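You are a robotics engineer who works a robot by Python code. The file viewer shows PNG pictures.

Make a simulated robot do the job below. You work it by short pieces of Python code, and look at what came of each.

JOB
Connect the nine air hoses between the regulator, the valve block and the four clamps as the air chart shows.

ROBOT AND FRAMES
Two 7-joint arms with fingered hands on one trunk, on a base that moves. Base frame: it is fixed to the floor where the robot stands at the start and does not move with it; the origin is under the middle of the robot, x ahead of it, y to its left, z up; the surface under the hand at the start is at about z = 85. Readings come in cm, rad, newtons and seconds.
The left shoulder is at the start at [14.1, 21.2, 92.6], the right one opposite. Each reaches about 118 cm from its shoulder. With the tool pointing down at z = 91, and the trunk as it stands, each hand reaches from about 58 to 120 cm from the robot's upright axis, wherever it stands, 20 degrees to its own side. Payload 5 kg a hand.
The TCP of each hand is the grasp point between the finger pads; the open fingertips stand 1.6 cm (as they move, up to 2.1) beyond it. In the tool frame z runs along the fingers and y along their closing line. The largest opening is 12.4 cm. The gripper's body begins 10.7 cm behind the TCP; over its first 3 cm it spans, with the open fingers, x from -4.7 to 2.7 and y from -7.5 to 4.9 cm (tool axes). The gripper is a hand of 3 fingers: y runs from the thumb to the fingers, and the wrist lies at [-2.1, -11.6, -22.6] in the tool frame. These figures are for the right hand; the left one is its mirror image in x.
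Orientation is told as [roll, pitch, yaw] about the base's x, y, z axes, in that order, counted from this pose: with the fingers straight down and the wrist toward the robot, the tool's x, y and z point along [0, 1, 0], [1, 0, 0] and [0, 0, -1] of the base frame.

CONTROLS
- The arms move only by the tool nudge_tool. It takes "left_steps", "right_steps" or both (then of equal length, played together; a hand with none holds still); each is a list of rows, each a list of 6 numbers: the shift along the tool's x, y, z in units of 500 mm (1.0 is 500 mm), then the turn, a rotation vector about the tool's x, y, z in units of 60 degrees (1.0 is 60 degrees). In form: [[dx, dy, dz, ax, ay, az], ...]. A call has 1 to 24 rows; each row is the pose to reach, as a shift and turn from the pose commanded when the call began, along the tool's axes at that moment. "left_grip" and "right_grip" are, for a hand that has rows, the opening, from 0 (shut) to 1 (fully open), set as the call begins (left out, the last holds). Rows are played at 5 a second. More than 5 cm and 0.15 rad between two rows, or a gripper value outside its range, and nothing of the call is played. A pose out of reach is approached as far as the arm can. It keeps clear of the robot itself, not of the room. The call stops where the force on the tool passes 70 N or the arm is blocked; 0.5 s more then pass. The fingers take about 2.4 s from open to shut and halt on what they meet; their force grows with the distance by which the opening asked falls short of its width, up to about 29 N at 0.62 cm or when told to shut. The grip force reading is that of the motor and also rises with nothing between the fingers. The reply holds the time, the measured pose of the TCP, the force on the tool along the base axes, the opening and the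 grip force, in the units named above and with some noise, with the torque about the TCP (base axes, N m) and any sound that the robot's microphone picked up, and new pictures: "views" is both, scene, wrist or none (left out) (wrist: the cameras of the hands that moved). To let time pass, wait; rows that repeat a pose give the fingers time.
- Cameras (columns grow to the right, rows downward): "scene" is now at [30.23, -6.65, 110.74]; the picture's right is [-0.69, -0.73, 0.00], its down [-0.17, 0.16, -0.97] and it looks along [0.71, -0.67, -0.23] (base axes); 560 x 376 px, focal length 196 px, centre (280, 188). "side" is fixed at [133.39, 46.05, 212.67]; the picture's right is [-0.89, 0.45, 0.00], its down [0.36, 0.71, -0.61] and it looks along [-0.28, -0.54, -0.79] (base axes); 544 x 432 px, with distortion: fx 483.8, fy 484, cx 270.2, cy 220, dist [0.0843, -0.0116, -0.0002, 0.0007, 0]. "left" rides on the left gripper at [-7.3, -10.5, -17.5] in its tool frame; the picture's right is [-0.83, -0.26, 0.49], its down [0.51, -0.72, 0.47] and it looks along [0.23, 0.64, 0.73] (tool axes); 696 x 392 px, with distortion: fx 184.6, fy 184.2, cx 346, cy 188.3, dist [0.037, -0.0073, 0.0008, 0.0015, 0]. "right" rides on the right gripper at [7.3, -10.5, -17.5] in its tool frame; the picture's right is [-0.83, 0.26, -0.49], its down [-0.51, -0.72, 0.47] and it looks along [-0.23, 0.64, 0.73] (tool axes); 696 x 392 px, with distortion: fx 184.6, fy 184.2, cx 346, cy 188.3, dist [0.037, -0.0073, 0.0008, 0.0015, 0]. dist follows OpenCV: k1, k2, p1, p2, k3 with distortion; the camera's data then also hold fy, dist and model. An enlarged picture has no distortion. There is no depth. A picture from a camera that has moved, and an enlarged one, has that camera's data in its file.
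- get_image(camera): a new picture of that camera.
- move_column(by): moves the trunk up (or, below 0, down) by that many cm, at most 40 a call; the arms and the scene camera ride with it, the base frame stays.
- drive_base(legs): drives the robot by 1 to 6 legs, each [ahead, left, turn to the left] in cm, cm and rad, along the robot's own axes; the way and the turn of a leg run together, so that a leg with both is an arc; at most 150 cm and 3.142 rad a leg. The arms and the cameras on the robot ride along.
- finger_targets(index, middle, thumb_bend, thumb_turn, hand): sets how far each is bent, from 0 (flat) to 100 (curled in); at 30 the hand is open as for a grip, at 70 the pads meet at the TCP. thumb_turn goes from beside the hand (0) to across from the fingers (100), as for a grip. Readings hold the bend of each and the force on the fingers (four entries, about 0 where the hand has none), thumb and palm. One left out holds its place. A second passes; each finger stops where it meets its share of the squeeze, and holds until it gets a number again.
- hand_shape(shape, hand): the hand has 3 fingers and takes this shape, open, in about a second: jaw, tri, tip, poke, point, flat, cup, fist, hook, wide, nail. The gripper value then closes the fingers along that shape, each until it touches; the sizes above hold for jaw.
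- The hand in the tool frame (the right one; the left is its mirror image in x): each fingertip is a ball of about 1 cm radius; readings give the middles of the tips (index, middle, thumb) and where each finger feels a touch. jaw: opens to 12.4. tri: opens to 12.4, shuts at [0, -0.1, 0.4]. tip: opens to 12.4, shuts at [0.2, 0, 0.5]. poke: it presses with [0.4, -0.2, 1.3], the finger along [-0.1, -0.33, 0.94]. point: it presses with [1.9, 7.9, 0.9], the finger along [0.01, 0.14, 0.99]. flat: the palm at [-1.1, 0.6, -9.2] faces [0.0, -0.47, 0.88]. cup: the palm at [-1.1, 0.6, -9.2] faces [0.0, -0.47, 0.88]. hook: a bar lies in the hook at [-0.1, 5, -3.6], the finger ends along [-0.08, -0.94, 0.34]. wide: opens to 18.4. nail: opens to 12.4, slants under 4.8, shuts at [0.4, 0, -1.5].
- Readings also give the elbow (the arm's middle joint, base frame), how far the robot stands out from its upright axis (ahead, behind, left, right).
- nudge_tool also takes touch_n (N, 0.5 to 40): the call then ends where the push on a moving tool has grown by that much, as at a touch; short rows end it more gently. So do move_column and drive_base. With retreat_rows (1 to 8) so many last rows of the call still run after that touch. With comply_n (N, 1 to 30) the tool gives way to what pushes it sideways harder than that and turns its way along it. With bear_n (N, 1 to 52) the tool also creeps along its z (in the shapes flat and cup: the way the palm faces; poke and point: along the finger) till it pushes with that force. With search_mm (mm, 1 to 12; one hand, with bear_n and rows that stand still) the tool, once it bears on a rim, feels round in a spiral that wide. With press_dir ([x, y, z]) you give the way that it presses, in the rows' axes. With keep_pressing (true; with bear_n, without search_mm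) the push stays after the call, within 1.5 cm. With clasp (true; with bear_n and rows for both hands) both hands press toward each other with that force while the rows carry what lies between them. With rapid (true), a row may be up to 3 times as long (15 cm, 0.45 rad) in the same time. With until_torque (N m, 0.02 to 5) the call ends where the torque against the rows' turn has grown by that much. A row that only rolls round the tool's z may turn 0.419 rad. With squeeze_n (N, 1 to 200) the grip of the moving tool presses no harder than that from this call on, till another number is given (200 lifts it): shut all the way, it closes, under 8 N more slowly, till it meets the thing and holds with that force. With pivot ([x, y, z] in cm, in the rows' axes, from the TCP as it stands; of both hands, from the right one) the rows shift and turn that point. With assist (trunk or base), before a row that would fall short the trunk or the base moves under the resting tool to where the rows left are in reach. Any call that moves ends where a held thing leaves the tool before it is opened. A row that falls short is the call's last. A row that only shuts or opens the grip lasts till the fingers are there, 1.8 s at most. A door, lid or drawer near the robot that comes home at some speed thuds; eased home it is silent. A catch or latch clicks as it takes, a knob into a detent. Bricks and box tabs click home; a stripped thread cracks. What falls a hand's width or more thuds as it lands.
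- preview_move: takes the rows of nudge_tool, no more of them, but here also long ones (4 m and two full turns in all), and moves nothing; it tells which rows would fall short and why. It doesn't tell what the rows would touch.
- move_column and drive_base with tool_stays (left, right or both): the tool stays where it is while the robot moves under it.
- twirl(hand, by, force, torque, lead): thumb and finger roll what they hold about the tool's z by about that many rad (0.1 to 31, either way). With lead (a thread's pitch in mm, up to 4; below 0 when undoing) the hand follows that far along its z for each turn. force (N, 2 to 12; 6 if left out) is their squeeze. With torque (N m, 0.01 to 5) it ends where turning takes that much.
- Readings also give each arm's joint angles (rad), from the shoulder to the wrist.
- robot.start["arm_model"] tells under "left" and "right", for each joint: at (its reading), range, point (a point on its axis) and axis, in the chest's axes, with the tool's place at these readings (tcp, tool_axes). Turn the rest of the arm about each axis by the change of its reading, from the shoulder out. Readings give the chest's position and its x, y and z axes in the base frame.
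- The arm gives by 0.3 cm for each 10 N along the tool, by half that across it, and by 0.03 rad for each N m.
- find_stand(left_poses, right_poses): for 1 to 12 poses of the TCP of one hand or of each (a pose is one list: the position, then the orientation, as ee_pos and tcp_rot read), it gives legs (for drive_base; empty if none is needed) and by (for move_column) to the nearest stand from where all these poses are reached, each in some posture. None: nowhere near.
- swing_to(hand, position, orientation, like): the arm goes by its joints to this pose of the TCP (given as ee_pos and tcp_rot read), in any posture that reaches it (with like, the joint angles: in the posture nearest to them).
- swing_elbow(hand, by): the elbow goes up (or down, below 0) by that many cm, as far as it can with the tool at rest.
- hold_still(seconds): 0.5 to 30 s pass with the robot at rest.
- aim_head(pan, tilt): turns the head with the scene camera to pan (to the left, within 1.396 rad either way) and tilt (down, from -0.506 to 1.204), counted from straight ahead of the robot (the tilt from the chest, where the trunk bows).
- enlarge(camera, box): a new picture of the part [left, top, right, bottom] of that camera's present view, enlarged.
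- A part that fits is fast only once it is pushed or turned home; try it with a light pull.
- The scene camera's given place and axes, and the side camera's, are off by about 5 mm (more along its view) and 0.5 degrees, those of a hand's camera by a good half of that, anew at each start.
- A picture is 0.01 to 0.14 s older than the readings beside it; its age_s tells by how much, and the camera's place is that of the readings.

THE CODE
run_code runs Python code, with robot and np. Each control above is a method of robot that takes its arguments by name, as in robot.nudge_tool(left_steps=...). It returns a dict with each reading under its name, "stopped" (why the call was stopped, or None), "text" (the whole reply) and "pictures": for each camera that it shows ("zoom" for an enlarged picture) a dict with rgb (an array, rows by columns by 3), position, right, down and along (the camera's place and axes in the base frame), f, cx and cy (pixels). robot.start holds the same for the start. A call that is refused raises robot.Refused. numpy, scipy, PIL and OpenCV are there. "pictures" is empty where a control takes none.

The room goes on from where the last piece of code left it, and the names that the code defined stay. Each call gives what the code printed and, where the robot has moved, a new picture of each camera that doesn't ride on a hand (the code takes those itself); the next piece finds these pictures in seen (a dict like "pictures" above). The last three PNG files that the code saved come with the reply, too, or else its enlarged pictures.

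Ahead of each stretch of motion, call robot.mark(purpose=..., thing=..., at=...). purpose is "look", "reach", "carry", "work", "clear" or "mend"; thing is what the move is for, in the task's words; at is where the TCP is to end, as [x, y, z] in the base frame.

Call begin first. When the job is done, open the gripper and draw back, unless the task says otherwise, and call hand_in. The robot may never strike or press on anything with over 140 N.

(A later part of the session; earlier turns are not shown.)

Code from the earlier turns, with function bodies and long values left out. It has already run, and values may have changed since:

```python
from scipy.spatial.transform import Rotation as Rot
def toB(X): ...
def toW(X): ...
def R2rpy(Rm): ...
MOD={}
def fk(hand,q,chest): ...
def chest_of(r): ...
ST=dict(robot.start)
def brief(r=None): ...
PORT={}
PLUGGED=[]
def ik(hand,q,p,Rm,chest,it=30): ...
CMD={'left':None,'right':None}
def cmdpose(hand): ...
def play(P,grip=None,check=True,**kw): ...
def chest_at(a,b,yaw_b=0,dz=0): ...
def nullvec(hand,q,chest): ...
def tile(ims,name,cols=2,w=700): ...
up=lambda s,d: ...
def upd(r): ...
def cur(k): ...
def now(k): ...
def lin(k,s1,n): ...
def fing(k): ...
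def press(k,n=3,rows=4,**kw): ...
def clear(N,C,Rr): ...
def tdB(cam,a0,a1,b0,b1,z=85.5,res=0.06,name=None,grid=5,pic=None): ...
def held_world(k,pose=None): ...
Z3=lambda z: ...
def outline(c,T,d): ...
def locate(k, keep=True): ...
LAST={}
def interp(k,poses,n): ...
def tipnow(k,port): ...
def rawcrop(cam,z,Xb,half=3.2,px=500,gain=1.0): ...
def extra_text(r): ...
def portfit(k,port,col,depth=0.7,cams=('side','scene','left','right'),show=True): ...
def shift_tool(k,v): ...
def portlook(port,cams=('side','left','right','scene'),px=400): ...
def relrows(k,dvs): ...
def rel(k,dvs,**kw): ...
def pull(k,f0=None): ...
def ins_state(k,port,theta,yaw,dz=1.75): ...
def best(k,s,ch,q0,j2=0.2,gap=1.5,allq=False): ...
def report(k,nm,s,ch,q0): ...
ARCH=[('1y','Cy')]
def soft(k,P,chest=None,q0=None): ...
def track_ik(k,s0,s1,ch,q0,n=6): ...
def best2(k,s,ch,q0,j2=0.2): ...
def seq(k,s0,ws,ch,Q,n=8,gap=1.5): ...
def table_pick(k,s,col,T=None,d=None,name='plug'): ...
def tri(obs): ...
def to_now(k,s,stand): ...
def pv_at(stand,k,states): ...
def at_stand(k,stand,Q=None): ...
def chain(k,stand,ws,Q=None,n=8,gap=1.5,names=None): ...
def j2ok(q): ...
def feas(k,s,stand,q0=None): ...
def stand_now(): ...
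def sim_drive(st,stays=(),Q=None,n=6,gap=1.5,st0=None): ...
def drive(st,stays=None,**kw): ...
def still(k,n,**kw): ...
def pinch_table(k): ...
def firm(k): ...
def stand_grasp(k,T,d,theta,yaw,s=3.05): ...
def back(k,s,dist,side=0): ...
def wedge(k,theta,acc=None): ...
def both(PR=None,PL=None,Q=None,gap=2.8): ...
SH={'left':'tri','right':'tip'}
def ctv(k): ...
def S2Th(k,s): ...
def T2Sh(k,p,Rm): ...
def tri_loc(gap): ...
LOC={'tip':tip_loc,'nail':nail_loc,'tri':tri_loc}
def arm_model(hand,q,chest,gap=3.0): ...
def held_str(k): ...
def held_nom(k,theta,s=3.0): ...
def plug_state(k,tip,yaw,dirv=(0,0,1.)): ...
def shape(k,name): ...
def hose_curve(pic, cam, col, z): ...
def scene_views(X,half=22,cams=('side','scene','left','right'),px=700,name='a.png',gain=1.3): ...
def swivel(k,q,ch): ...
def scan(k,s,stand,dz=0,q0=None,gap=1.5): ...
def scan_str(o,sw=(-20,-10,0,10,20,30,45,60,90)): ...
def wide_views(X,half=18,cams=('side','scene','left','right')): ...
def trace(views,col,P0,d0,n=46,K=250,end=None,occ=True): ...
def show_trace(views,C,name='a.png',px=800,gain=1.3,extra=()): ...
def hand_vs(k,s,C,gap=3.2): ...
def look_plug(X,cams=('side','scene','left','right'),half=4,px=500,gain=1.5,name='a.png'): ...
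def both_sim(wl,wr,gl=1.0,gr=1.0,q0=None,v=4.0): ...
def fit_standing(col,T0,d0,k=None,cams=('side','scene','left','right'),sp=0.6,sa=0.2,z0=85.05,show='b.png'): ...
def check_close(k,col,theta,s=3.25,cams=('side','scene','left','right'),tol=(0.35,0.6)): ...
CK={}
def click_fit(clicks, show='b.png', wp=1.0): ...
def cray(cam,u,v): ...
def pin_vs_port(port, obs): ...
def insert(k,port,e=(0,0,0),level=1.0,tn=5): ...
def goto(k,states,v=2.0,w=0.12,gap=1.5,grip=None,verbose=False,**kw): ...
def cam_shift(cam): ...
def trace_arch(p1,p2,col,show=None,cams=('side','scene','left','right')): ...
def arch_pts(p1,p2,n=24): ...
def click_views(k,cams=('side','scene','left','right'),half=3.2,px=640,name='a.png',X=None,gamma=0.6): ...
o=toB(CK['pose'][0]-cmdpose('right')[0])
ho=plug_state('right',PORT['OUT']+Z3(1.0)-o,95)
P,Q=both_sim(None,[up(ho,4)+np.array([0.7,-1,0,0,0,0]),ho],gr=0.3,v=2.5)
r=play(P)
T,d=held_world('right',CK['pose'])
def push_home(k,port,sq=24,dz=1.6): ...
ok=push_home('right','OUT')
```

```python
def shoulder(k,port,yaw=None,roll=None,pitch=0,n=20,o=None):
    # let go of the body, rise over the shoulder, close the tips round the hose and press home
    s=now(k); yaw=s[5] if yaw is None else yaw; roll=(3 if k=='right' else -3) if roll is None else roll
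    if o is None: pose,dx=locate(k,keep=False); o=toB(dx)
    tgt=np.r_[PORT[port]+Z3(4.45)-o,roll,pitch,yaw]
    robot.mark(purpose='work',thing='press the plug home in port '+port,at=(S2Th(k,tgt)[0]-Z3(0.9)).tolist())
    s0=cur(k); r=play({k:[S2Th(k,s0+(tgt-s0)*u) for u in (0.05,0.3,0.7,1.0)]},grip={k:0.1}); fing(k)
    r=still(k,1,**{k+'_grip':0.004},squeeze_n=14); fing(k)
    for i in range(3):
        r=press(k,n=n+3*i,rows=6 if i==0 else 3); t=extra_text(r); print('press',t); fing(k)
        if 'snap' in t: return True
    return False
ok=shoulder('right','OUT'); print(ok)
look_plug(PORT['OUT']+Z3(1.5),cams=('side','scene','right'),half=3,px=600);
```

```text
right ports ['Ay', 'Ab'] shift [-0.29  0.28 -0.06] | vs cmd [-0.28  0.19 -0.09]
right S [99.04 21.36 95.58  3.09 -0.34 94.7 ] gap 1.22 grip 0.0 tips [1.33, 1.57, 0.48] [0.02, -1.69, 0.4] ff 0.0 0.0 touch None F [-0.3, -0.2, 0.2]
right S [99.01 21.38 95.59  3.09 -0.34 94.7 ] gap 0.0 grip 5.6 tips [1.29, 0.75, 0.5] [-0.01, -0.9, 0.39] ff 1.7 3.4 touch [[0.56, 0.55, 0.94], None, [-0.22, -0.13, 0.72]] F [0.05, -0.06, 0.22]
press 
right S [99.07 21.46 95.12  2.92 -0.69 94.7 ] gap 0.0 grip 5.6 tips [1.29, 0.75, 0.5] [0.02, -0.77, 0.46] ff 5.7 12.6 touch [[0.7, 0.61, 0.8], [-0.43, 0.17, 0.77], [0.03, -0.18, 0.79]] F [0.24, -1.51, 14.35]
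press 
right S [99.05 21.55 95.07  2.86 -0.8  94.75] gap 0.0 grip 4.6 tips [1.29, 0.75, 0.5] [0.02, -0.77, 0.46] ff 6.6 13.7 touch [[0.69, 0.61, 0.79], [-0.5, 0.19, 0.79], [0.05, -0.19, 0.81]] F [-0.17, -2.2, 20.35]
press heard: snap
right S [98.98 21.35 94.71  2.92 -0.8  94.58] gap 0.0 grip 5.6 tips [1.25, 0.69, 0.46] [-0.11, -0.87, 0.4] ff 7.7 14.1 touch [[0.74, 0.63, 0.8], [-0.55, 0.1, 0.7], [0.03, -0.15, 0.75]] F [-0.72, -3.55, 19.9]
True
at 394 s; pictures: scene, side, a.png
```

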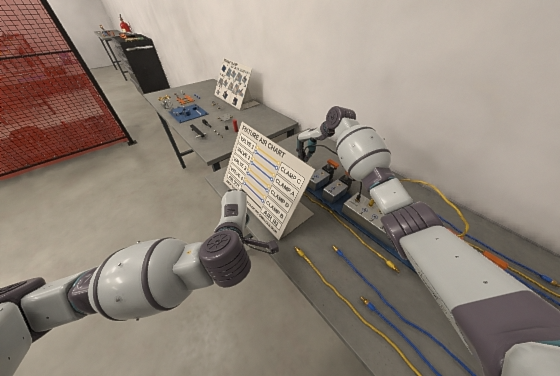

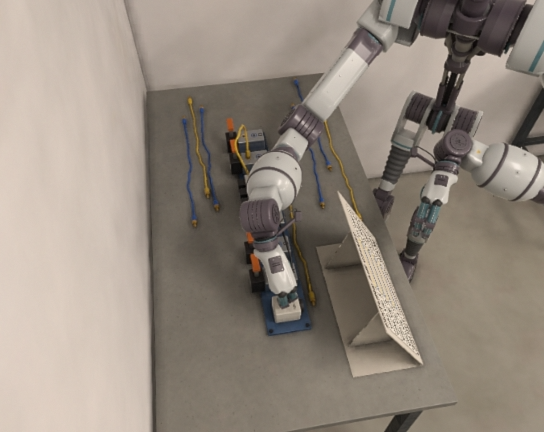

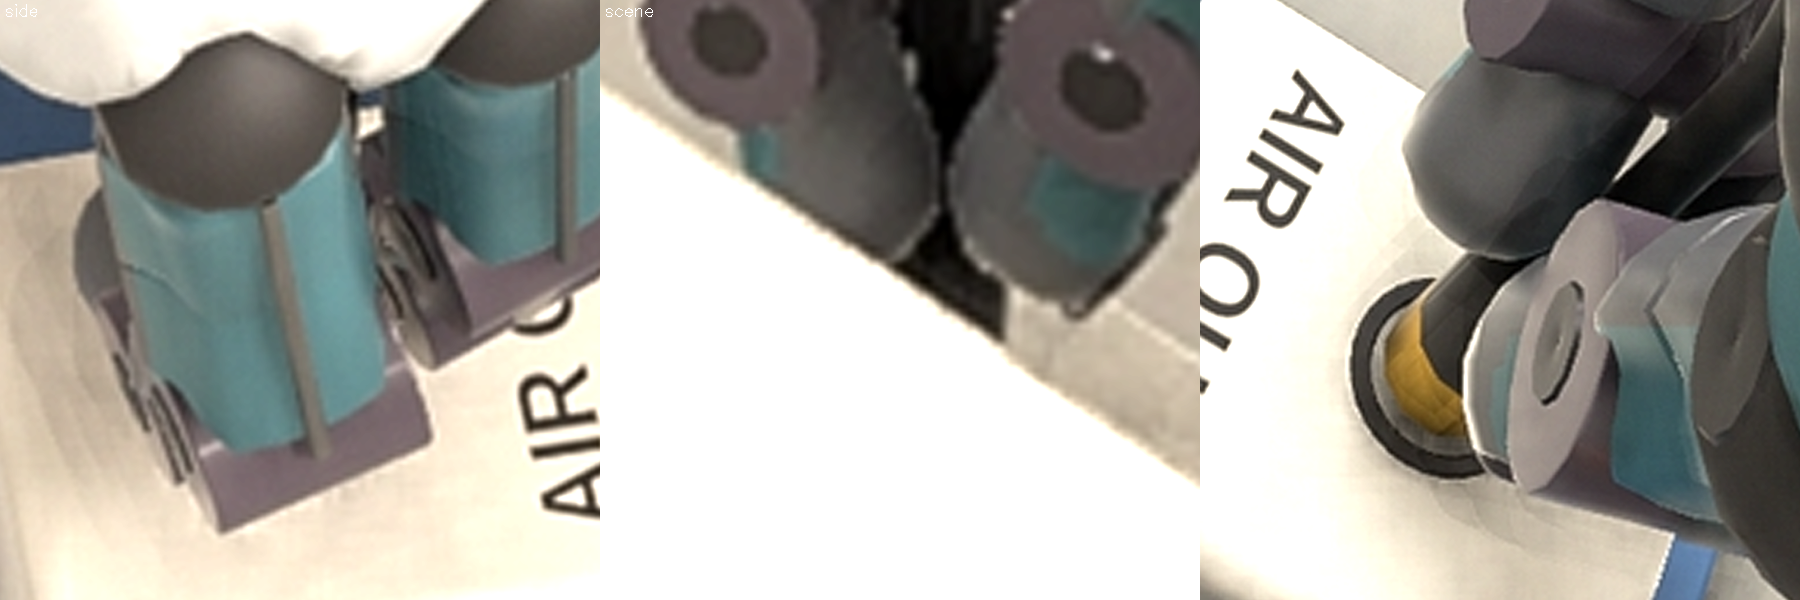

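```python
def pull_check(k,port,sq=10,f=4.0):
    F=ST.get(k+'_mean force',ST[k+'_wrist_force'])[2]; s=now(k)
    robot.mark(purpose='work',thing='light pull on the plug in port '+port,at=toW(PORT[port]+Z3(2.5)).tolist())
    r=rel(k,[Z3(0.045*F),Z3(0.062*F)],**{k+'_grip':0.11}); fing(k)
    s1=now(k); pose,dx=locate(k,keep=False); tgt=np.r_[PORT[port]+Z3(2.1)-toB(dx),s1[3:]]
    r=play({k:lin(k,tgt,2)},check=False)
    r=still(k,1,**{k+'_grip':0.0},squeeze_n=sq); fing(k)
    z0=now(k)[2]; f0=ST.get(k+'_mean force',ST[k+'_wrist_force'])[2]; dz=float(np.clip((f0+f)*0.07,0.15,0.5))
    r=rel(k,[Z3(dz*u) for u in (0.6,1,1,1)]); fing(k); rise=now(k)[2]-z0; F=ST[k+'_mean force'][2]
    print('pull %.1f N, hand rose %.2f'%(-F,rise)); return F<-2.0 and rise<0.3
print(pull_check('right','OUT'))
look_plug(PORT['OUT']+Z3(1.5),cams=('side','right'),half=3,px=500);
```

```text
right S [99.01 21.47 94.33  3.04 -0.29 94.58] gap 1.58 grip 0.0 tips [1.29, 1.77, 0.54] [-0.05, -1.8, 0.3] ff 0.0 0.0 touch None F [-0.5, 0.1, 0.6]
right ports ['Ay', 'Ab'] shift [-0.12  0.29 -0.06] | vs cmd [-0.28  0.18  0.16]
right S [98.76 21.26 93.56  3.09 -0.29 94.7 ] gap 0.44 grip 7.4 tips [1.17, 1.2, 0.5] [0.05, -1.33, 0.33] ff 3.1 6.0 touch [[0.63, 0.65, 0.48], [-0.64, 0.78, 0.56], [-0.08, -0.38, 0.47]] F [0.33, 0.4, 0.81]
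right S [98.96 21.28 93.55  3.15 -0.4  94.7 ] gap 0.36 grip 10.3 tips [1.17, 1.2, 0.5] [0.06, -1.21, 0.39] ff 5.0 8.6 touch [[0.76, 0.68, 0.56], [-0.61, 0.87, 0.66], [-0.02, -0.39, 0.34]] F [-1.05, 0.79, -6.08]
pull 6.1 N, hand rose -0.01
True
at 399 s; pictures: scene, side, a.png
```

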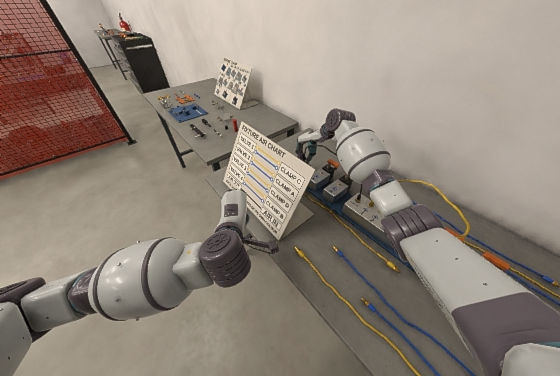

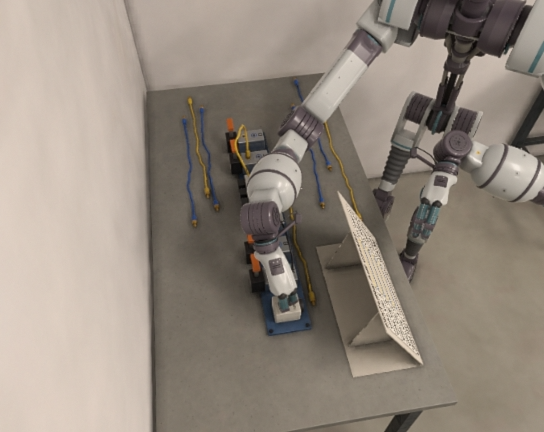

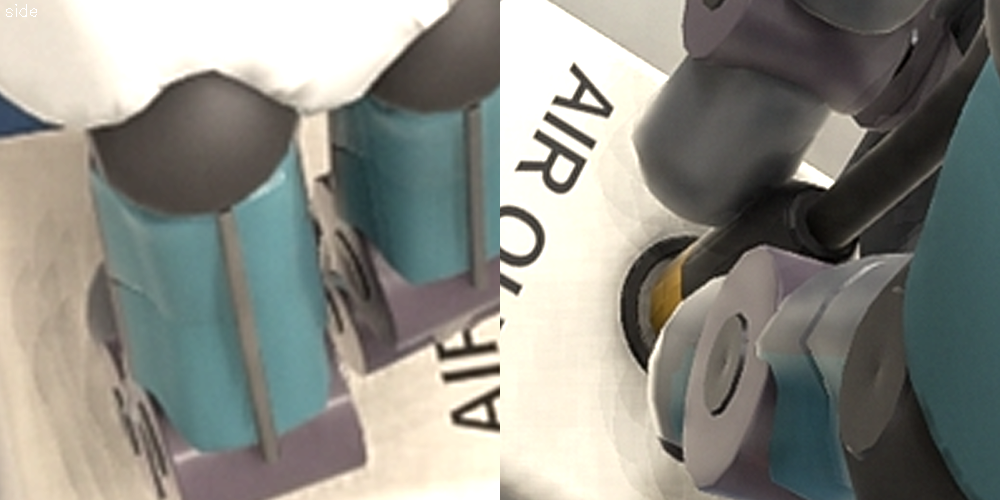

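```python
PLUGGED.append('OUT'); CMD['right']=None
s=now('right'); S2=(20,-44,10)
WR=[up(s,4)+np.array([0.6,0,0,0,0,0]),[103,19,108,3,-8,92],[101,2,118,3,-15,72],[97,-15,118,3,-18,55]]
P,Q=both_sim(None,WR,gr=2.3)
for st in (S2,(20,-46,15)):
    sim_drive(st,stays=('right',),Q=Q)
print(LOC['nail'](2.0))
```

```text
sim right N 15 | near 0.2 tip plugOUT 0 | chart 8.8 fa19 0 | ikerr 0.00 lim 0.20 q [ 0.6   0.79  0.12  2.31  0.81 -1.53  0.41] elbow [ 85.27 -62.09 103.84]
 arms apart 23.3 cam ua1 0
  arches right 3.3 fa33 1y-Cy 8
 drive left near 4.7 tip CHART | chart 4.7 tip | lim 0.05 e 0.0 q [ 0.87  0.8  -1.19  2.46 -0.35 -1.7   1.38] el [ 35  13 106] S [ 72.2 -21.9 100.4  -0.2 -32.1  20.7]
 drive right near 10.7 el2 table | chart 21.2 tip | lim 0.30 e 0.0 q [ 1.25  0.14 -0.64  1.58  0.78 -1.29  0.08] el [ 69 -61 110] S [ 97. -15. 118.   3. -18.  55.]
 apart 16.8
 drive left near 5.4 tip CHART | chart 5.4 tip | lim 0.05 e 0.0 q [ 0.87  0.8  -1.19  2.46 -0.35 -1.7   1.38] el [ 30  12 106] S [ 70.1 -19.4 100.4  -0.2 -32.1  25.7]
 drive right near 10.6 el2 table | chart 21.2 tip | lim 0.30 e 0.0 q [ 1.24  0.2  -0.6   1.61  0.75 -1.3   0.11] el [ 70 -62 110] S [ 97. -15. 118.   3. -18.  55.]
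 apart 19.3
[('tip', [0.5, 1.9000000000000001, -1.4], 0.87), ('ttip', [0.3, -2.2, -1.6], 1.0), ('DIP', [0.5, 3.75, -1.7], 0.95), ('tIP', [0.2, -4.640000000000001, -2.2], 1.15), ('tdist', [0.25, -3.45, -1.9], 1.0), ('imid', [0.55, 4.840000000000001, -2.8], 0.95), ('PIP', [0.6, 5.93, -4.0], 1.15), ('MCP', [1.2, 3.6, -9.2], 1.4), ('prox', [0.9, 4.6, -6.5], 1.15), ('tprox', [0.1, -4.73, -3.8], 1.1), ('tMCP', [0, -4.819999999999999, -5.6], 1.5), ('mPIP', [-1.9, 3.6, -3.9], 1.15), ('mDIP', [-1.5, -0.2, -3.7], 1.0), ('mmid', [-1.7, 1.7, -3.8], 0.95), ('mtip', [-1.2, -0.4, -5.6], 0.87), ('mMCP', [-2.2, 3.6, -9.2], 1.4), ('mprox', [-2.05, 3.6, -6.5], 1.1), ('palm1', [-0.7, 2, -10.5], 3.0), ('thenar', [0.4, -4.6, -9], 2.4), ('palm2', [-1, -1, -12.5], 3.6), ('palm3', [-1, -4.5, -13.5], 3.8), ('flange', [-2.1, -7.2, -16.8], 4.5), ('cam', [7.65, -11.4, -18.5], 2.0), ('stalk', [3.5, -9.5, -17.5], 1.0)]
at 399 s; pictures: none, as the robot has not moved
```

```python
robot.mark(purpose='clear',thing='plug in AIR OUT',at=P['right'][-1][0].tolist())
r=play(P,grip={'right':0.18}); print(extra_text(r)); brief()
ARCH.append(('IN','OUT')); trace_arch('IN','OUT','k',show='a.png')
tile(portlook('OUT')+portlook('IN'),'b.png',cols=4,w=400)
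im=tdB('side',80,96,-40,26,z=85.3,res=0.05,name='c.png',grid=2)
```

```text
t 402.8 stopped None base [18.52, -47.3, 0.569] chest [19.73, -46.38, 134.78] bow 15.2
  left tcpB [ 57.45  10.12 100.51] F [-0.1, -0.5, 0.2] gap 2.3 grip 0.0 elbowB [  6.72  13.57 105.33] q [ 0.87  0.81 -1.19  2.46 -0.35 -1.7   1.38]
  right tcpB [ 96.9  -15.65 118.69] F [0.2, -0.5, -0.4] gap 2.3 grip 0.1 elbowB [ 84.81 -61.58 103.41] q [ 0.6   0.78  0.13  2.31  0.81 -1.55  0.39]
IN OUT apex [102.1   7.4 107.9] a range [ 98.6 102.1]
at 403 s; pictures: scene, side, a.png, b.png, c.png
```

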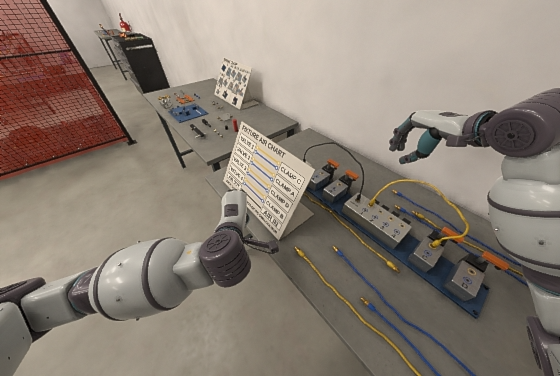

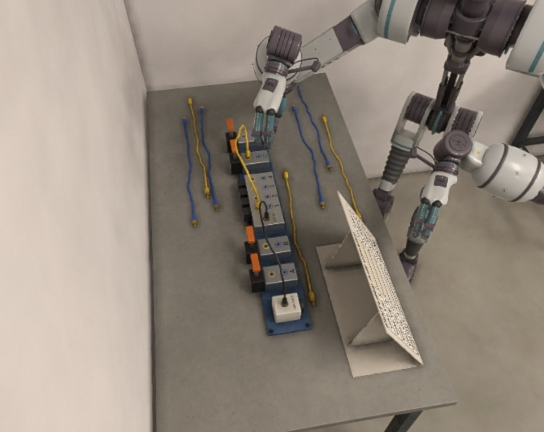

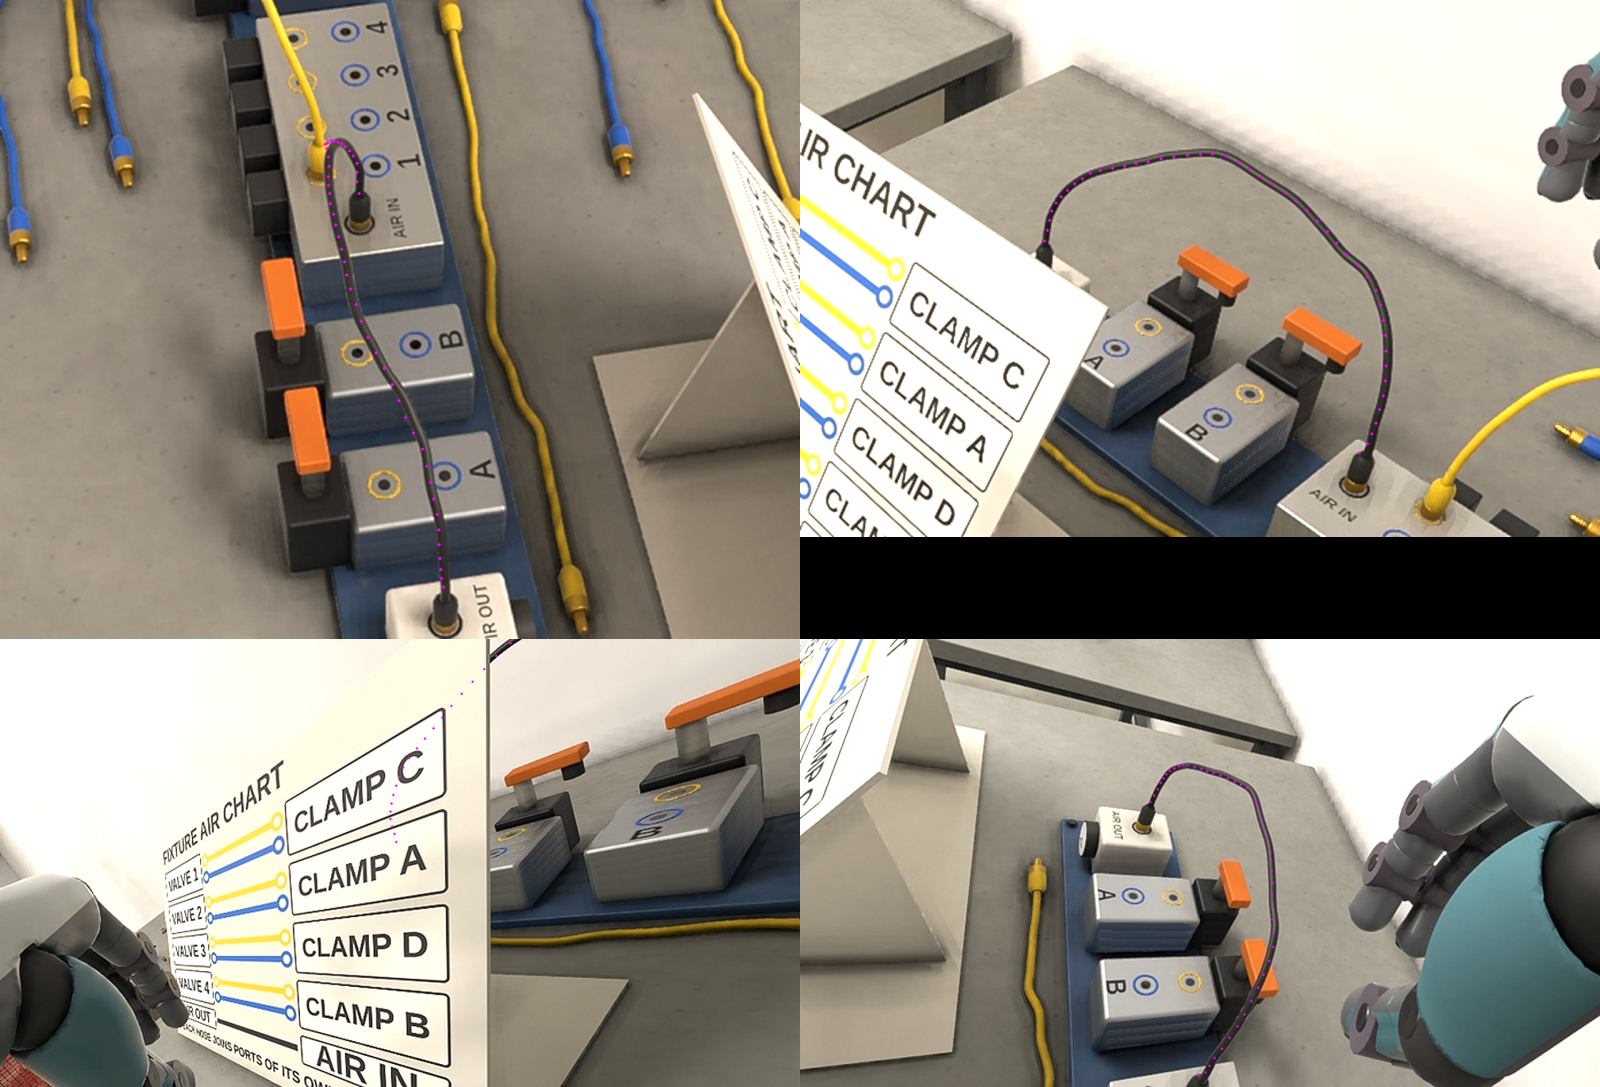

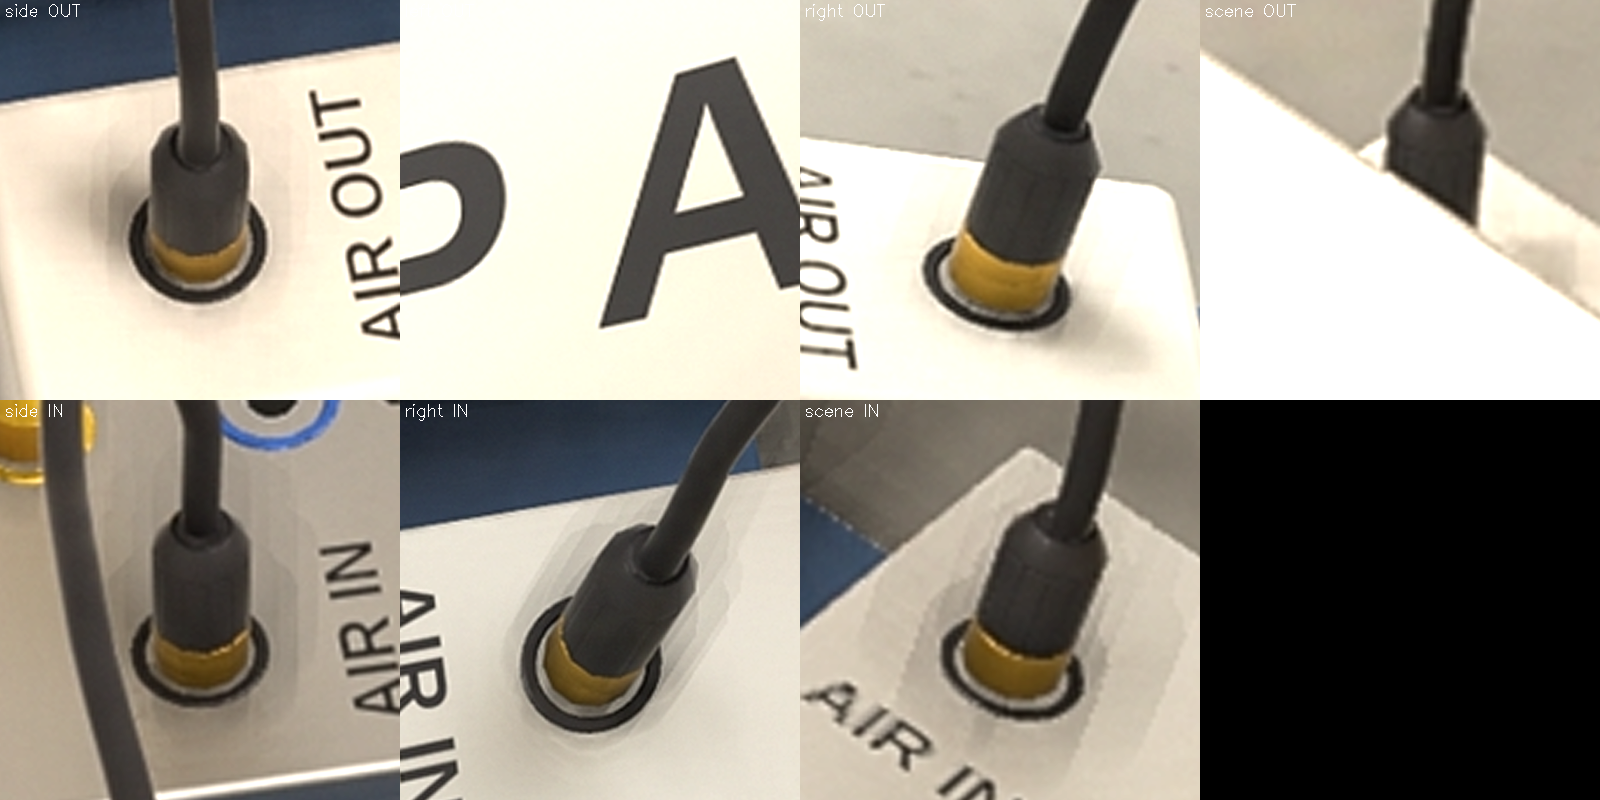

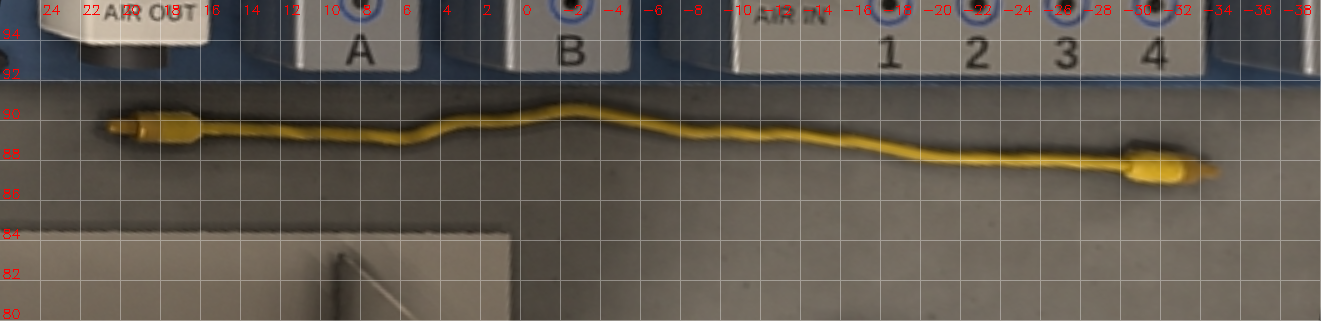

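```python
S2=(20,-43,10)
Q2=sim_drive(S2,stays=('right',))
SH['right']='nail'
ws=[[90,-28,102,0,-5,10],[87.7,-32,92,0,0,0],[87.7,-32,86.5,0,0,0],[83,-40,90,0,0,0],[83,-60,89,0,0,0],[85,-35,87,0,0,0],[84,-42,111,0,-8,5]]
q=chain('right',S2,ws,Q=Q2,gap=2.5)
print(swivel('right',q,chest_at(*S2)))
SH['right']='tri'
q=chain('right',S2,[[85,-54,88.2,5,-5,-15],[91,-42,107,9,-5,5],[108,-22,114.5,7,-2,52]],Q={'right':q})
q=chain('left',S2,[[80,-25,100,-5,-10,10],[83,-33,88.2,-5,0,10],[91,-36,120.5,-5,-17,10],[94,-20,108,-8,-5,25],[100.5,-18,95.5,-8,0,30],[100.5,-18,93,-8,0,30]],Q=Q2)
```

```text
drive left near 4.4 tip CHART | chart 4.4 tip | lim 0.05 e 0.0 q [ 0.87  0.81 -1.19  2.46 -0.35 -1.7   1.38] el [ 35  14 106] S [ 72.2 -20.9 100.4  -0.  -32.1  20.6]
 drive right near 10.5 el2 table | chart 21.4 tip | lim 0.30 e 0.0 q [ 1.24  0.15 -0.61  1.59  0.8  -1.3   0.06] el [ 68 -61 110] S [ 97.  -15.2 118.4   2.9 -18.   55.6]
 apart 17.2
   r [ 90 -28 102   0  -5  10] near 5.4 el2 table | chart 22.3 | e0.0 lim0.33 q [ 0.94  0.24 -0.72  1.88  0.14 -1.68  0.76] el [ 60 -66  99]
   r [ 88 -32  92   0   0   0] near 2.3 imid blkC | chart 22.2 | e0.0 lim0.32 q [ 0.8   0.27 -0.72  1.86  0.05 -1.68  0.89] el [ 55 -69  95]
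   r [ 88 -32  86   0   0   0] near -0.1 DIP plate | chart 22.8 | e0.0 lim0.34 q [ 0.75  0.28 -0.74  1.8   0.02 -1.57  0.92] el [ 53 -70  94]
   r [ 83 -40  90   0   0   0] near -0.3 PIP blkC | chart 23.8 | e0.0 lim0.35 q [ 0.66  0.42 -0.67  2.04  0.09 -1.66  0.9 ] el [ 49 -77  94]
   r [ 83 -60  89   0   0   0] near -7.4 el1 wallR | chart 33.7 | e0.0 lim0.37 q [ 0.43  0.78 -0.4   2.14  0.34 -1.42  0.84] el [ 42 -94 100]
   r [ 85 -35  87   0   0   0] near -4.9 el1 wallR | chart 25.9 | e0.0 lim0.39 q [ 0.69  0.33 -0.72  1.91  0.03 -1.6   0.92] el [ 51 -73  94]
   r [ 84 -42 111   0  -8   5] near 1.7 PIP blkC | chart 27.0 | e0.0 lim0.10 q [ 0.89  0.43 -0.55  2.24  0.23 -1.9   0.77] el [ 58 -76 100]
36.46407629187491
   r [ 85 -54  88   5  -5 -15] near 1.1 el1 wallR | chart 38.3 | e0.0 lim0.14 q [ 0.46  0.56 -0.44  2.14  0.04 -1.56  1.03] el [ 42 -85  94]
   r [ 91 -42 107   9  -5   5] near 1.8 el1 wallR | chart 39.3 | e0.0 lim0.30 q [ 0.88  0.44 -0.46  2.08  0.38 -1.7   0.77] el [ 58 -77 100]
   r [108 -22 114   7  -2  52] near 7.6 el2 table | chart 33.3 | e0.0 lim0.35 q [ 1.42  0.12 -0.58  1.11  0.9  -1.42 -0.13] el [ 72 -59 118]
   l [ 80 -25 100  -5 -10  10] near 14.1 mtip table | chart 15.8 | e0.0 lim0.07 q [ 1.04  0.74 -1.02  2.25  0.35 -1.5   1.2 ] el [ 42  13 109]
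   l [ 83 -33  88  -5   0  10] near 2.1 mtip table | chart 12.6 | e0.0 lim0.30 q [ 1.01  0.53 -1.12  1.97  0.34 -1.46  1.2 ] el [ 46   5 104]
   l [ 91 -36 120  -5 -17  10] near 6.2 mtip table | chart 12.5 | e0.0 lim0.27 q [ 1.4   0.38 -0.97  2.03  0.41 -1.74  1.12] el [ 58   1 117]
   l [ 94 -20 108  -8  -5  25] near 9.2 fa19 CHART | chart 9.2 | e0.0 lim0.28 q [ 1.22  0.57 -0.88  1.89  0.48 -1.62  1.18] el [ 50   8 112]
   l [100 -18  96  -8   0  30] near 1.3 mtip plug1y | chart 2.8 | e0.0 lim0.41 q [ 1.17  0.49 -0.92  1.58  0.43 -1.44  1.18] el [ 51   4 109]
   l [100 -18  93  -8   0  30] near 0.5 mDIP plug1y | chart 2.5 | e0.0 lim0.57 q [ 1.14  0.48 -0.93  1.56  0.41 -1.4   1.19] el [ 51   4 108]
at 403 s; pictures: none, as the robot has not moved
```

```python
def posture(k,s,sw,ch=None,q0=None,j2min=0.03):
    ch=ch or chest_of(ST); q=np.array(ST[k+'_joint angles'] if q0 is None else q0,float); p,Rm=S2Th(k,np.array(s,float))
    p0,Ra=fk(k,q,ch)[:2]; rv=Rot.from_matrix(Ra.T@Rm).as_rotvec()
    for u in np.linspace(0,1,9)[1:]: q,e=ik(k,q,p0+(p-p0)*u,Ra@Rot.from_rotvec(rv*u).as_matrix(),ch,60)
    rng=MOD[k]['rng']; f=lambda q:swivel(k,q,ch)
    for i in range(80):
        err=sw-f(q)
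        if abs(err)<0.7: break
        n=nullvec(k,q,ch); g=(f(q+0.01*n)-f(q))/0.01; qn,e=ik(k,q+n*np.clip(err/g,-0.08,0.08),p,Rm,ch)
        if e>0.1 or (qn[1]<j2min and qn[1]<q[1]) or (np.minimum(qn-rng[:,0],rng[:,1]-qn).min()<0.08 and np.minimum(qn-rng[:,0],rng[:,1]-qn).min()<np.minimum(q-rng[:,0],rng[:,1]-q).min()): break
        q=qn
    return q
def sim_swing(k,q1,gap=2.5,q0=None,ch=None,Qo=None):
    ch=ch or chest_of(ST); q0=np.array(ST[k+'_joint angles'] if q0 is None else q0,float); o='left' if k=='right' else 'right'
    Mo=arm_model(o,np.array(ST[o+'_joint angles'] if Qo is None else Qo),ch,2.0); w=[(99,),(99,),(99,),99]
    for u in np.linspace(0,1,16)[1:]:
        M=arm_model(k,q0+(q1-q0)*u,ch,gap); c=clear(*M); w[0]=min(w[0],c[0]); w[1]=min(w[1],c[1])
        for ar in ARCH:
            D=np.linalg.norm(M[1][:,None]-arch_pts(*ar)[None],axis=2).min(1)-M[2]-0.3; j=np.argmin(D); w[2]=min(w[2],(round(float(D[j]),1),M[0][j],'-'.join(ar)))
        w[3]=min(w[3],(np.linalg.norm(M[1][:,None]-Mo[1][None],axis=2)-M[2][:,None]-Mo[2][None]).min())
    print(' swing',k,'near',*w[0],'| chart',*w[1],'| arch',*w[2],'| apart %.1f'%w[3],'| q',np.round(q1,2),'el',np.round(toB(fk(k,q1,ch)[2][3])).astype(int),'sw %.0f'%swivel(k,q1,ch)); return w
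def swing(k,s,q1):
    p,Rm=S2Th(k,np.array(s,float)); r=upd(robot.swing_to(hand=k,position=p.tolist(),orientation=list(R2rpy(Rm)),like=[float(x) for x in q1])); CMD[k]=None
    t=extra_text(r); print('  >',t[:200],'| S',np.round(now(k),1),'q',ST[k+'_joint angles'],'sw %.0f'%swivel(k,np.array(ST[k+'_joint angles']),chest_of(ST))); return r
robot.mark(purpose='reach',thing='yellow hose in front of the board',at=toW([87.7,-32,86.5]).tolist())
S2=(20,-43,10)
r=drive(S2,stays='right')
r=shape('right','nail'); CMD['right']=None
pre=[86.5,-32,99,0,0,0]
for sw in (10,18):
    q1=posture('right',pre,sw); sim_swing('right',q1,gap=8)
    q=chain('right',stand_now(),ws[2:]+[[85,-54,88.2,5,-5,-15]],Q={'right':q1},gap=2.5)
```

```text
t 409.1 stopped None base [6.36, -47.02, -0.125] chest [7.75, -47.1, 134.64] bow 15.3
  left tcpB [ 71.64 -21.5  100.56] F [0.8, 0.5, -0.5] gap 2.3 grip 0.0 elbowB [ 34.9   13.41 105.58] q [ 0.87  0.81 -1.19  2.46 -0.35 -1.7   1.38]
  right tcpB [ 96.82 -16.03 118.6 ] F [0.1, 0.5, 0.4] gap 2.3 grip 0.2 elbowB [ 68.2  -60.82 109.83] q [ 1.24  0.13 -0.59  1.59  0.77 -1.32  0.05]
stand [ 19.87 -43.09   9.9 ]
 swing right near 3.9 el1 table | chart 22.6 tip | arch 4.7 DIP 1y-Cy | apart 3.4 | q [ 0.73  0.04 -0.49  1.94 -0.14 -1.81  0.59] el [ 51 -59  93] sw 14
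   r [ 88 -32  86   0   0   0] near -0.1 DIP plate | chart 22.8 | e0.0 lim0.23 q [ 0.61  0.07 -0.51  1.79 -0.17 -1.55  0.66] el [ 46 -62  90]
   r [ 83 -40  90   0   0   0] near -0.3 PIP blkC | chart 23.8 | e0.0 lim0.35 q [ 0.52  0.18 -0.44  2.03 -0.1  -1.65  0.6 ] el [ 43 -68  89]
   r [ 83 -60  89   0   0   0] near 3.2 PIP blkD | chart 33.7 | e0.0 lim0.36 q [ 0.34  0.44 -0.13  2.13  0.2  -1.52  0.48] el [ 37 -82  91]
   r [ 85 -35  87   0   0   0] near 1.1 PIP blkC | chart 25.9 | e0.0 lim0.39 q [ 0.55  0.12 -0.49  1.9  -0.16 -1.58  0.64] el [ 44 -64  89]
   r [ 84 -42 111   0  -8   5] near 1.7 PIP blkC | chart 27.0 | e0.0 lim0.07 q [ 0.77  0.17 -0.36  2.23  0.   -1.94  0.45] el [ 53 -66  94]
   r [ 85 -54  88   5  -5 -15] near 3.3 DIP plate | chart 38.2 | e0.0 lim0.12 q [ 0.35  0.26 -0.2   2.1  -0.12 -1.5   0.7 ] el [ 36 -73  88]
 swing right near 3.8 el1 table | chart 22.7 tip | arch 4.7 DIP 1y-Cy | apart 4.2 | q [ 0.75  0.08 -0.53  1.94 -0.1  -1.82  0.65] el [ 52 -61  93] sw 18
   r [ 88 -32  86   0   0   0] near -0.1 DIP plate | chart 22.8 | e0.0 lim0.22 q [ 0.64  0.12 -0.56  1.79 -0.13 -1.56  0.71] el [ 47 -64  91]
   r [ 83 -40  90   0   0   0] near -0.3 PIP blkC | chart 23.8 | e0.0 lim0.35 q [ 0.54  0.23 -0.48  2.03 -0.06 -1.66  0.67] el [ 44 -70  90]
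   r [ 83 -60  89   0   0   0] near 1.0 el1 wallR | chart 33.7 | e0.0 lim0.36 q [ 0.35  0.51 -0.18  2.13  0.23 -1.5   0.55] el [ 37 -85  93]
   r [ 85 -35  87   0   0   0] near 1.1 PIP blkC | chart 25.9 | e0.0 lim0.39 q [ 0.58  0.16 -0.54  1.9  -0.12 -1.59  0.7 ] el [ 45 -66  90]
   r [ 84 -42 111   0  -8   5] near 1.7 PIP blkC | chart 27.0 | e0.0 lim0.07 q [ 0.79  0.23 -0.4   2.23  0.05 -1.94  0.52] el [ 54 -68  95]
   r [ 85 -54  88   5  -5 -15] near 3.3 DIP plate | chart 38.2 | e0.0 lim0.12 q [ 0.37  0.32 -0.24  2.1  -0.09 -1.51  0.77] el [ 37 -76  89]
at 410 s; pictures: scene, side
```

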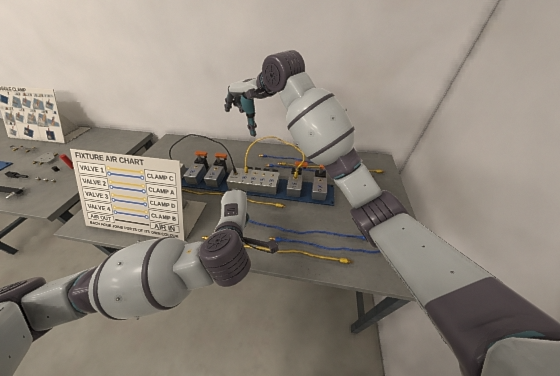

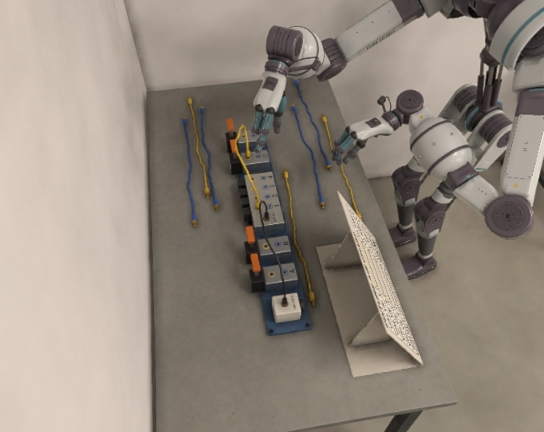

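```python
PARK=[66,-12,96,0,-25,15]
qL=posture('left',PARK,22); w=sim_swing('left',qL)
q1=posture('right',pre,13); w2=sim_swing('right',q1,gap=12,Qo=qL)
assert w[0][0]>3 and w2[0][0]>2.5 and w2[3]>4
robot.mark(purpose='clear',thing='left hand out of the way',at=S2Th('left',np.array(PARK,float))[0].tolist())
swing('left',PARK,qL)
robot.mark(purpose='reach',thing='yellow hose in front of the board',at=toW([87.7,-32,86.5]).tolist())
swing('right',pre,q1); brief()
TY,dY,oR=fit_standing('y',[87.4,-35,85.76],[0.05,1,0],k='right',z0=85.76,cams=('side','scene','right'),sp=0.5,sa=0.1)
```

```text
swing left near 9.8 mtip CHART | chart 9.8 mtip | arch 26.6 mtip IN-OUT | apart 17.2 | q [ 0.75  1.18 -1.14  2.51 -0.21 -1.36  1.51] el [ 23  23 116] sw 84
 swing right near 3.9 el1 table | chart 22.9 tip | arch 3.1 DIP 1y-Cy | apart 14.8 | q [ 0.73  0.04 -0.49  1.94 -0.14 -1.81  0.59] el [ 51 -59  93] sw 14
Traceback (most recent call last):
  File "code214", line 6, in <module>
    swing('left',PARK,qL)
    ~~~~~^^^^^^^^^^^^^^^^
  File "code213", line 23, in swing
    p,Rm=S2Th(k,np.array(s,float)); r=upd(robot.swing_to(hand=k,position=p.tolist(),orientation=list(R2rpy(Rm)),like=[float(x) for x in q1])); CMD[k]=None
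                                          ~~~~~~~~~~~~~~^^^^^^^^^^^^^^^^^^^^^^^^^^^^^^^^^^^^^^^^^^^^^^^^^^^^^^^^^^^^^^^^^^^^^^^^^^^^^^^^^^^^
Refused: it found no way there; nothing moved
at 410 s; pictures: scene, side
```

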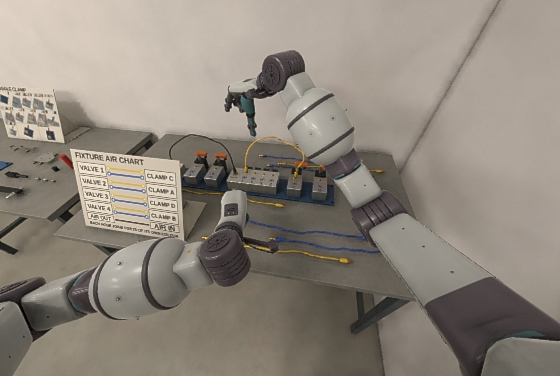

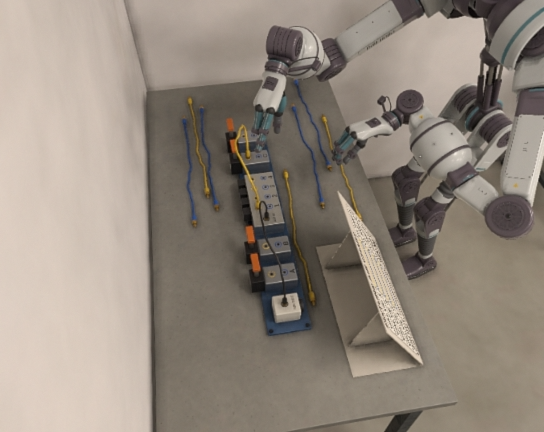

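```python
def posture_ok(k,s,q,ch=None):
    ch=ch or chest_of(ST); p,Rm=S2Th(k,np.array(s,float)); p0,Ra=fk(k,q,ch)[:2]; rng=MOD[k]['rng']
    return np.linalg.norm(p-p0)<0.2 and np.minimum(q-rng[:,0],rng[:,1]-q).min()>0.05
for PARK in ([70,-11,93,0,-12,15],[72,-12,95,0,-12,10],[71,-12,94,0,-8,10]):
    qL=posture('left',PARK,22); print(PARK,posture_ok('left',PARK,qL)); w=sim_swing('left',qL)
    qq=posture('right',[87.7,-32,86.5,0,0,0],13); sim_swing('right',qq,q0=q1,Qo=qL)
```

```text
[70, -11, 93, 0, -12, 15] True
 swing left near 7.4 mtip table | chart 7.6 mPIP | arch 22.9 PIP IN-OUT | apart 15.6 | q [ 0.2   0.34 -0.1   2.38  0.05 -1.44  0.38] el [17 -6 89] sw 22
 swing right near -0.1 DIP plate | chart 22.7 cam | arch 7.2 PIP 1y-Cy | apart 10.4 | q [ 0.61  0.06 -0.49  1.79 -0.18 -1.55  0.64] el [ 46 -61  90] sw 13
[72, -12, 95, 0, -12, 10] True
 swing left near 8.7 mprox CHART | chart 8.7 mprox | arch 21.8 mPIP IN-OUT | apart 15.6 | q [ 0.27  0.34 -0.11  2.36  0.14 -1.47  0.32] el [20 -6 89] sw 22
 swing right near -0.1 DIP plate | chart 22.7 cam | arch 7.2 PIP 1y-Cy | apart 8.6 | q [ 0.61  0.06 -0.49  1.79 -0.18 -1.55  0.64] el [ 46 -61  90] sw 13
[71, -12, 94, 0, -8, 10] True
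 swing left near 8.3 mtip table | chart 8.6 mprox | arch 22.1 mPIP IN-OUT | apart 15.6 | q [ 0.28  0.35 -0.11  2.35  0.17 -1.53  0.32] el [21 -5 89] sw 23
 swing right near -0.1 DIP plate | chart 22.7 cam | arch 7.2 PIP 1y-Cy | apart 8.9 | q [ 0.61  0.06 -0.49  1.79 -0.18 -1.55  0.64] el [ 46 -61  90] sw 13
at 410 s; pictures: none, as the robot has not moved
```

```python
PARK=[71,-11.5,94,0,-12,12]
qL=posture('left',PARK,24); assert posture_ok('left',PARK,qL); w=sim_swing('left',qL)
q1=posture('right',pre,13); assert posture_ok('right',pre,q1); w2=sim_swing('right',q1,gap=12,Qo=qL)
assert w[0][0]>3 and w2[0][0]>2.5 and w2[3]>4
robot.mark(purpose='clear',thing='left hand out of the way',at=S2Th('left',np.array(PARK,float))[0].tolist())
swing('left',PARK,qL)
robot.mark(purpose='reach',thing='yellow hose in front of the board',at=toW([87.7,-32,86.5]).tolist())
swing('right',pre,q1); brief()
TY,dY,oR=fit_standing('y',[87.4,-35,85.76],[0.05,1,0],k='right',z0=85.76,cams=('side','scene','right'),sp=0.5,sa=0.1)
```

```text
swing left near 8.2 mprox CHART | chart 8.2 mprox | arch 22.5 PIP IN-OUT | apart 15.7 | q [ 0.23  0.37 -0.12  2.37  0.11 -1.45  0.37] el [19 -5 89] sw 24
 swing right near 3.9 el1 table | chart 22.9 tip | arch 3.1 DIP 1y-Cy | apart 12.6 | q [ 0.73  0.04 -0.49  1.94 -0.14 -1.81  0.59] el [ 51 -59  93] sw 14
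  >  | S [ 71.  -11.5  94.1  -0.1 -12.1  12.1] q [0.325, 0.709, -0.346, 2.37, 0.169, -1.393, 0.749] sw 46
  >  | S [ 86.5 -32.   99.    0.1  -0.1  -0.1] q [0.969, 0.344, -0.831, 1.943, 0.213, -1.799, 1.023] sw 42
t 415.4 stopped None base [6.35, -47.03, -0.125] chest [7.73, -47.17, 134.65] bow 15.3
  left tcpB [ 70.66 -11.59  94.41] F [0.4, 0.6, -0.1] gap 2.3 grip 0.0 elbowB [19.67  9.   97.48] q [ 0.33  0.71 -0.34  2.37  0.17 -1.4   0.75]
  right tcpB [ 86.64 -32.39  97.49] F [-0.1, 0.2, 0.2] gap 11.72 grip 0.0 elbowB [ 60.16 -71.45 100.59] q [ 0.97  0.34 -0.83  1.94  0.21 -1.8   1.02]
right ports ['Cb', 'By', 'Bb', '4y', '4b', '3y', '3b', '2y', '2b', '1b'] shift [ 0.13  0.16 -0.06] | vs cmd [-0.11  0.22 -0.06]
tip [ 87.51 -34.39  85.68] dir [ 0.09  1.   -0.03] elev -1.9 az 84.8 | side 0.32/0.85 scene 0.22/0.78 right 0.54/0.85
at 419 s; pictures: scene, side, b.png
```

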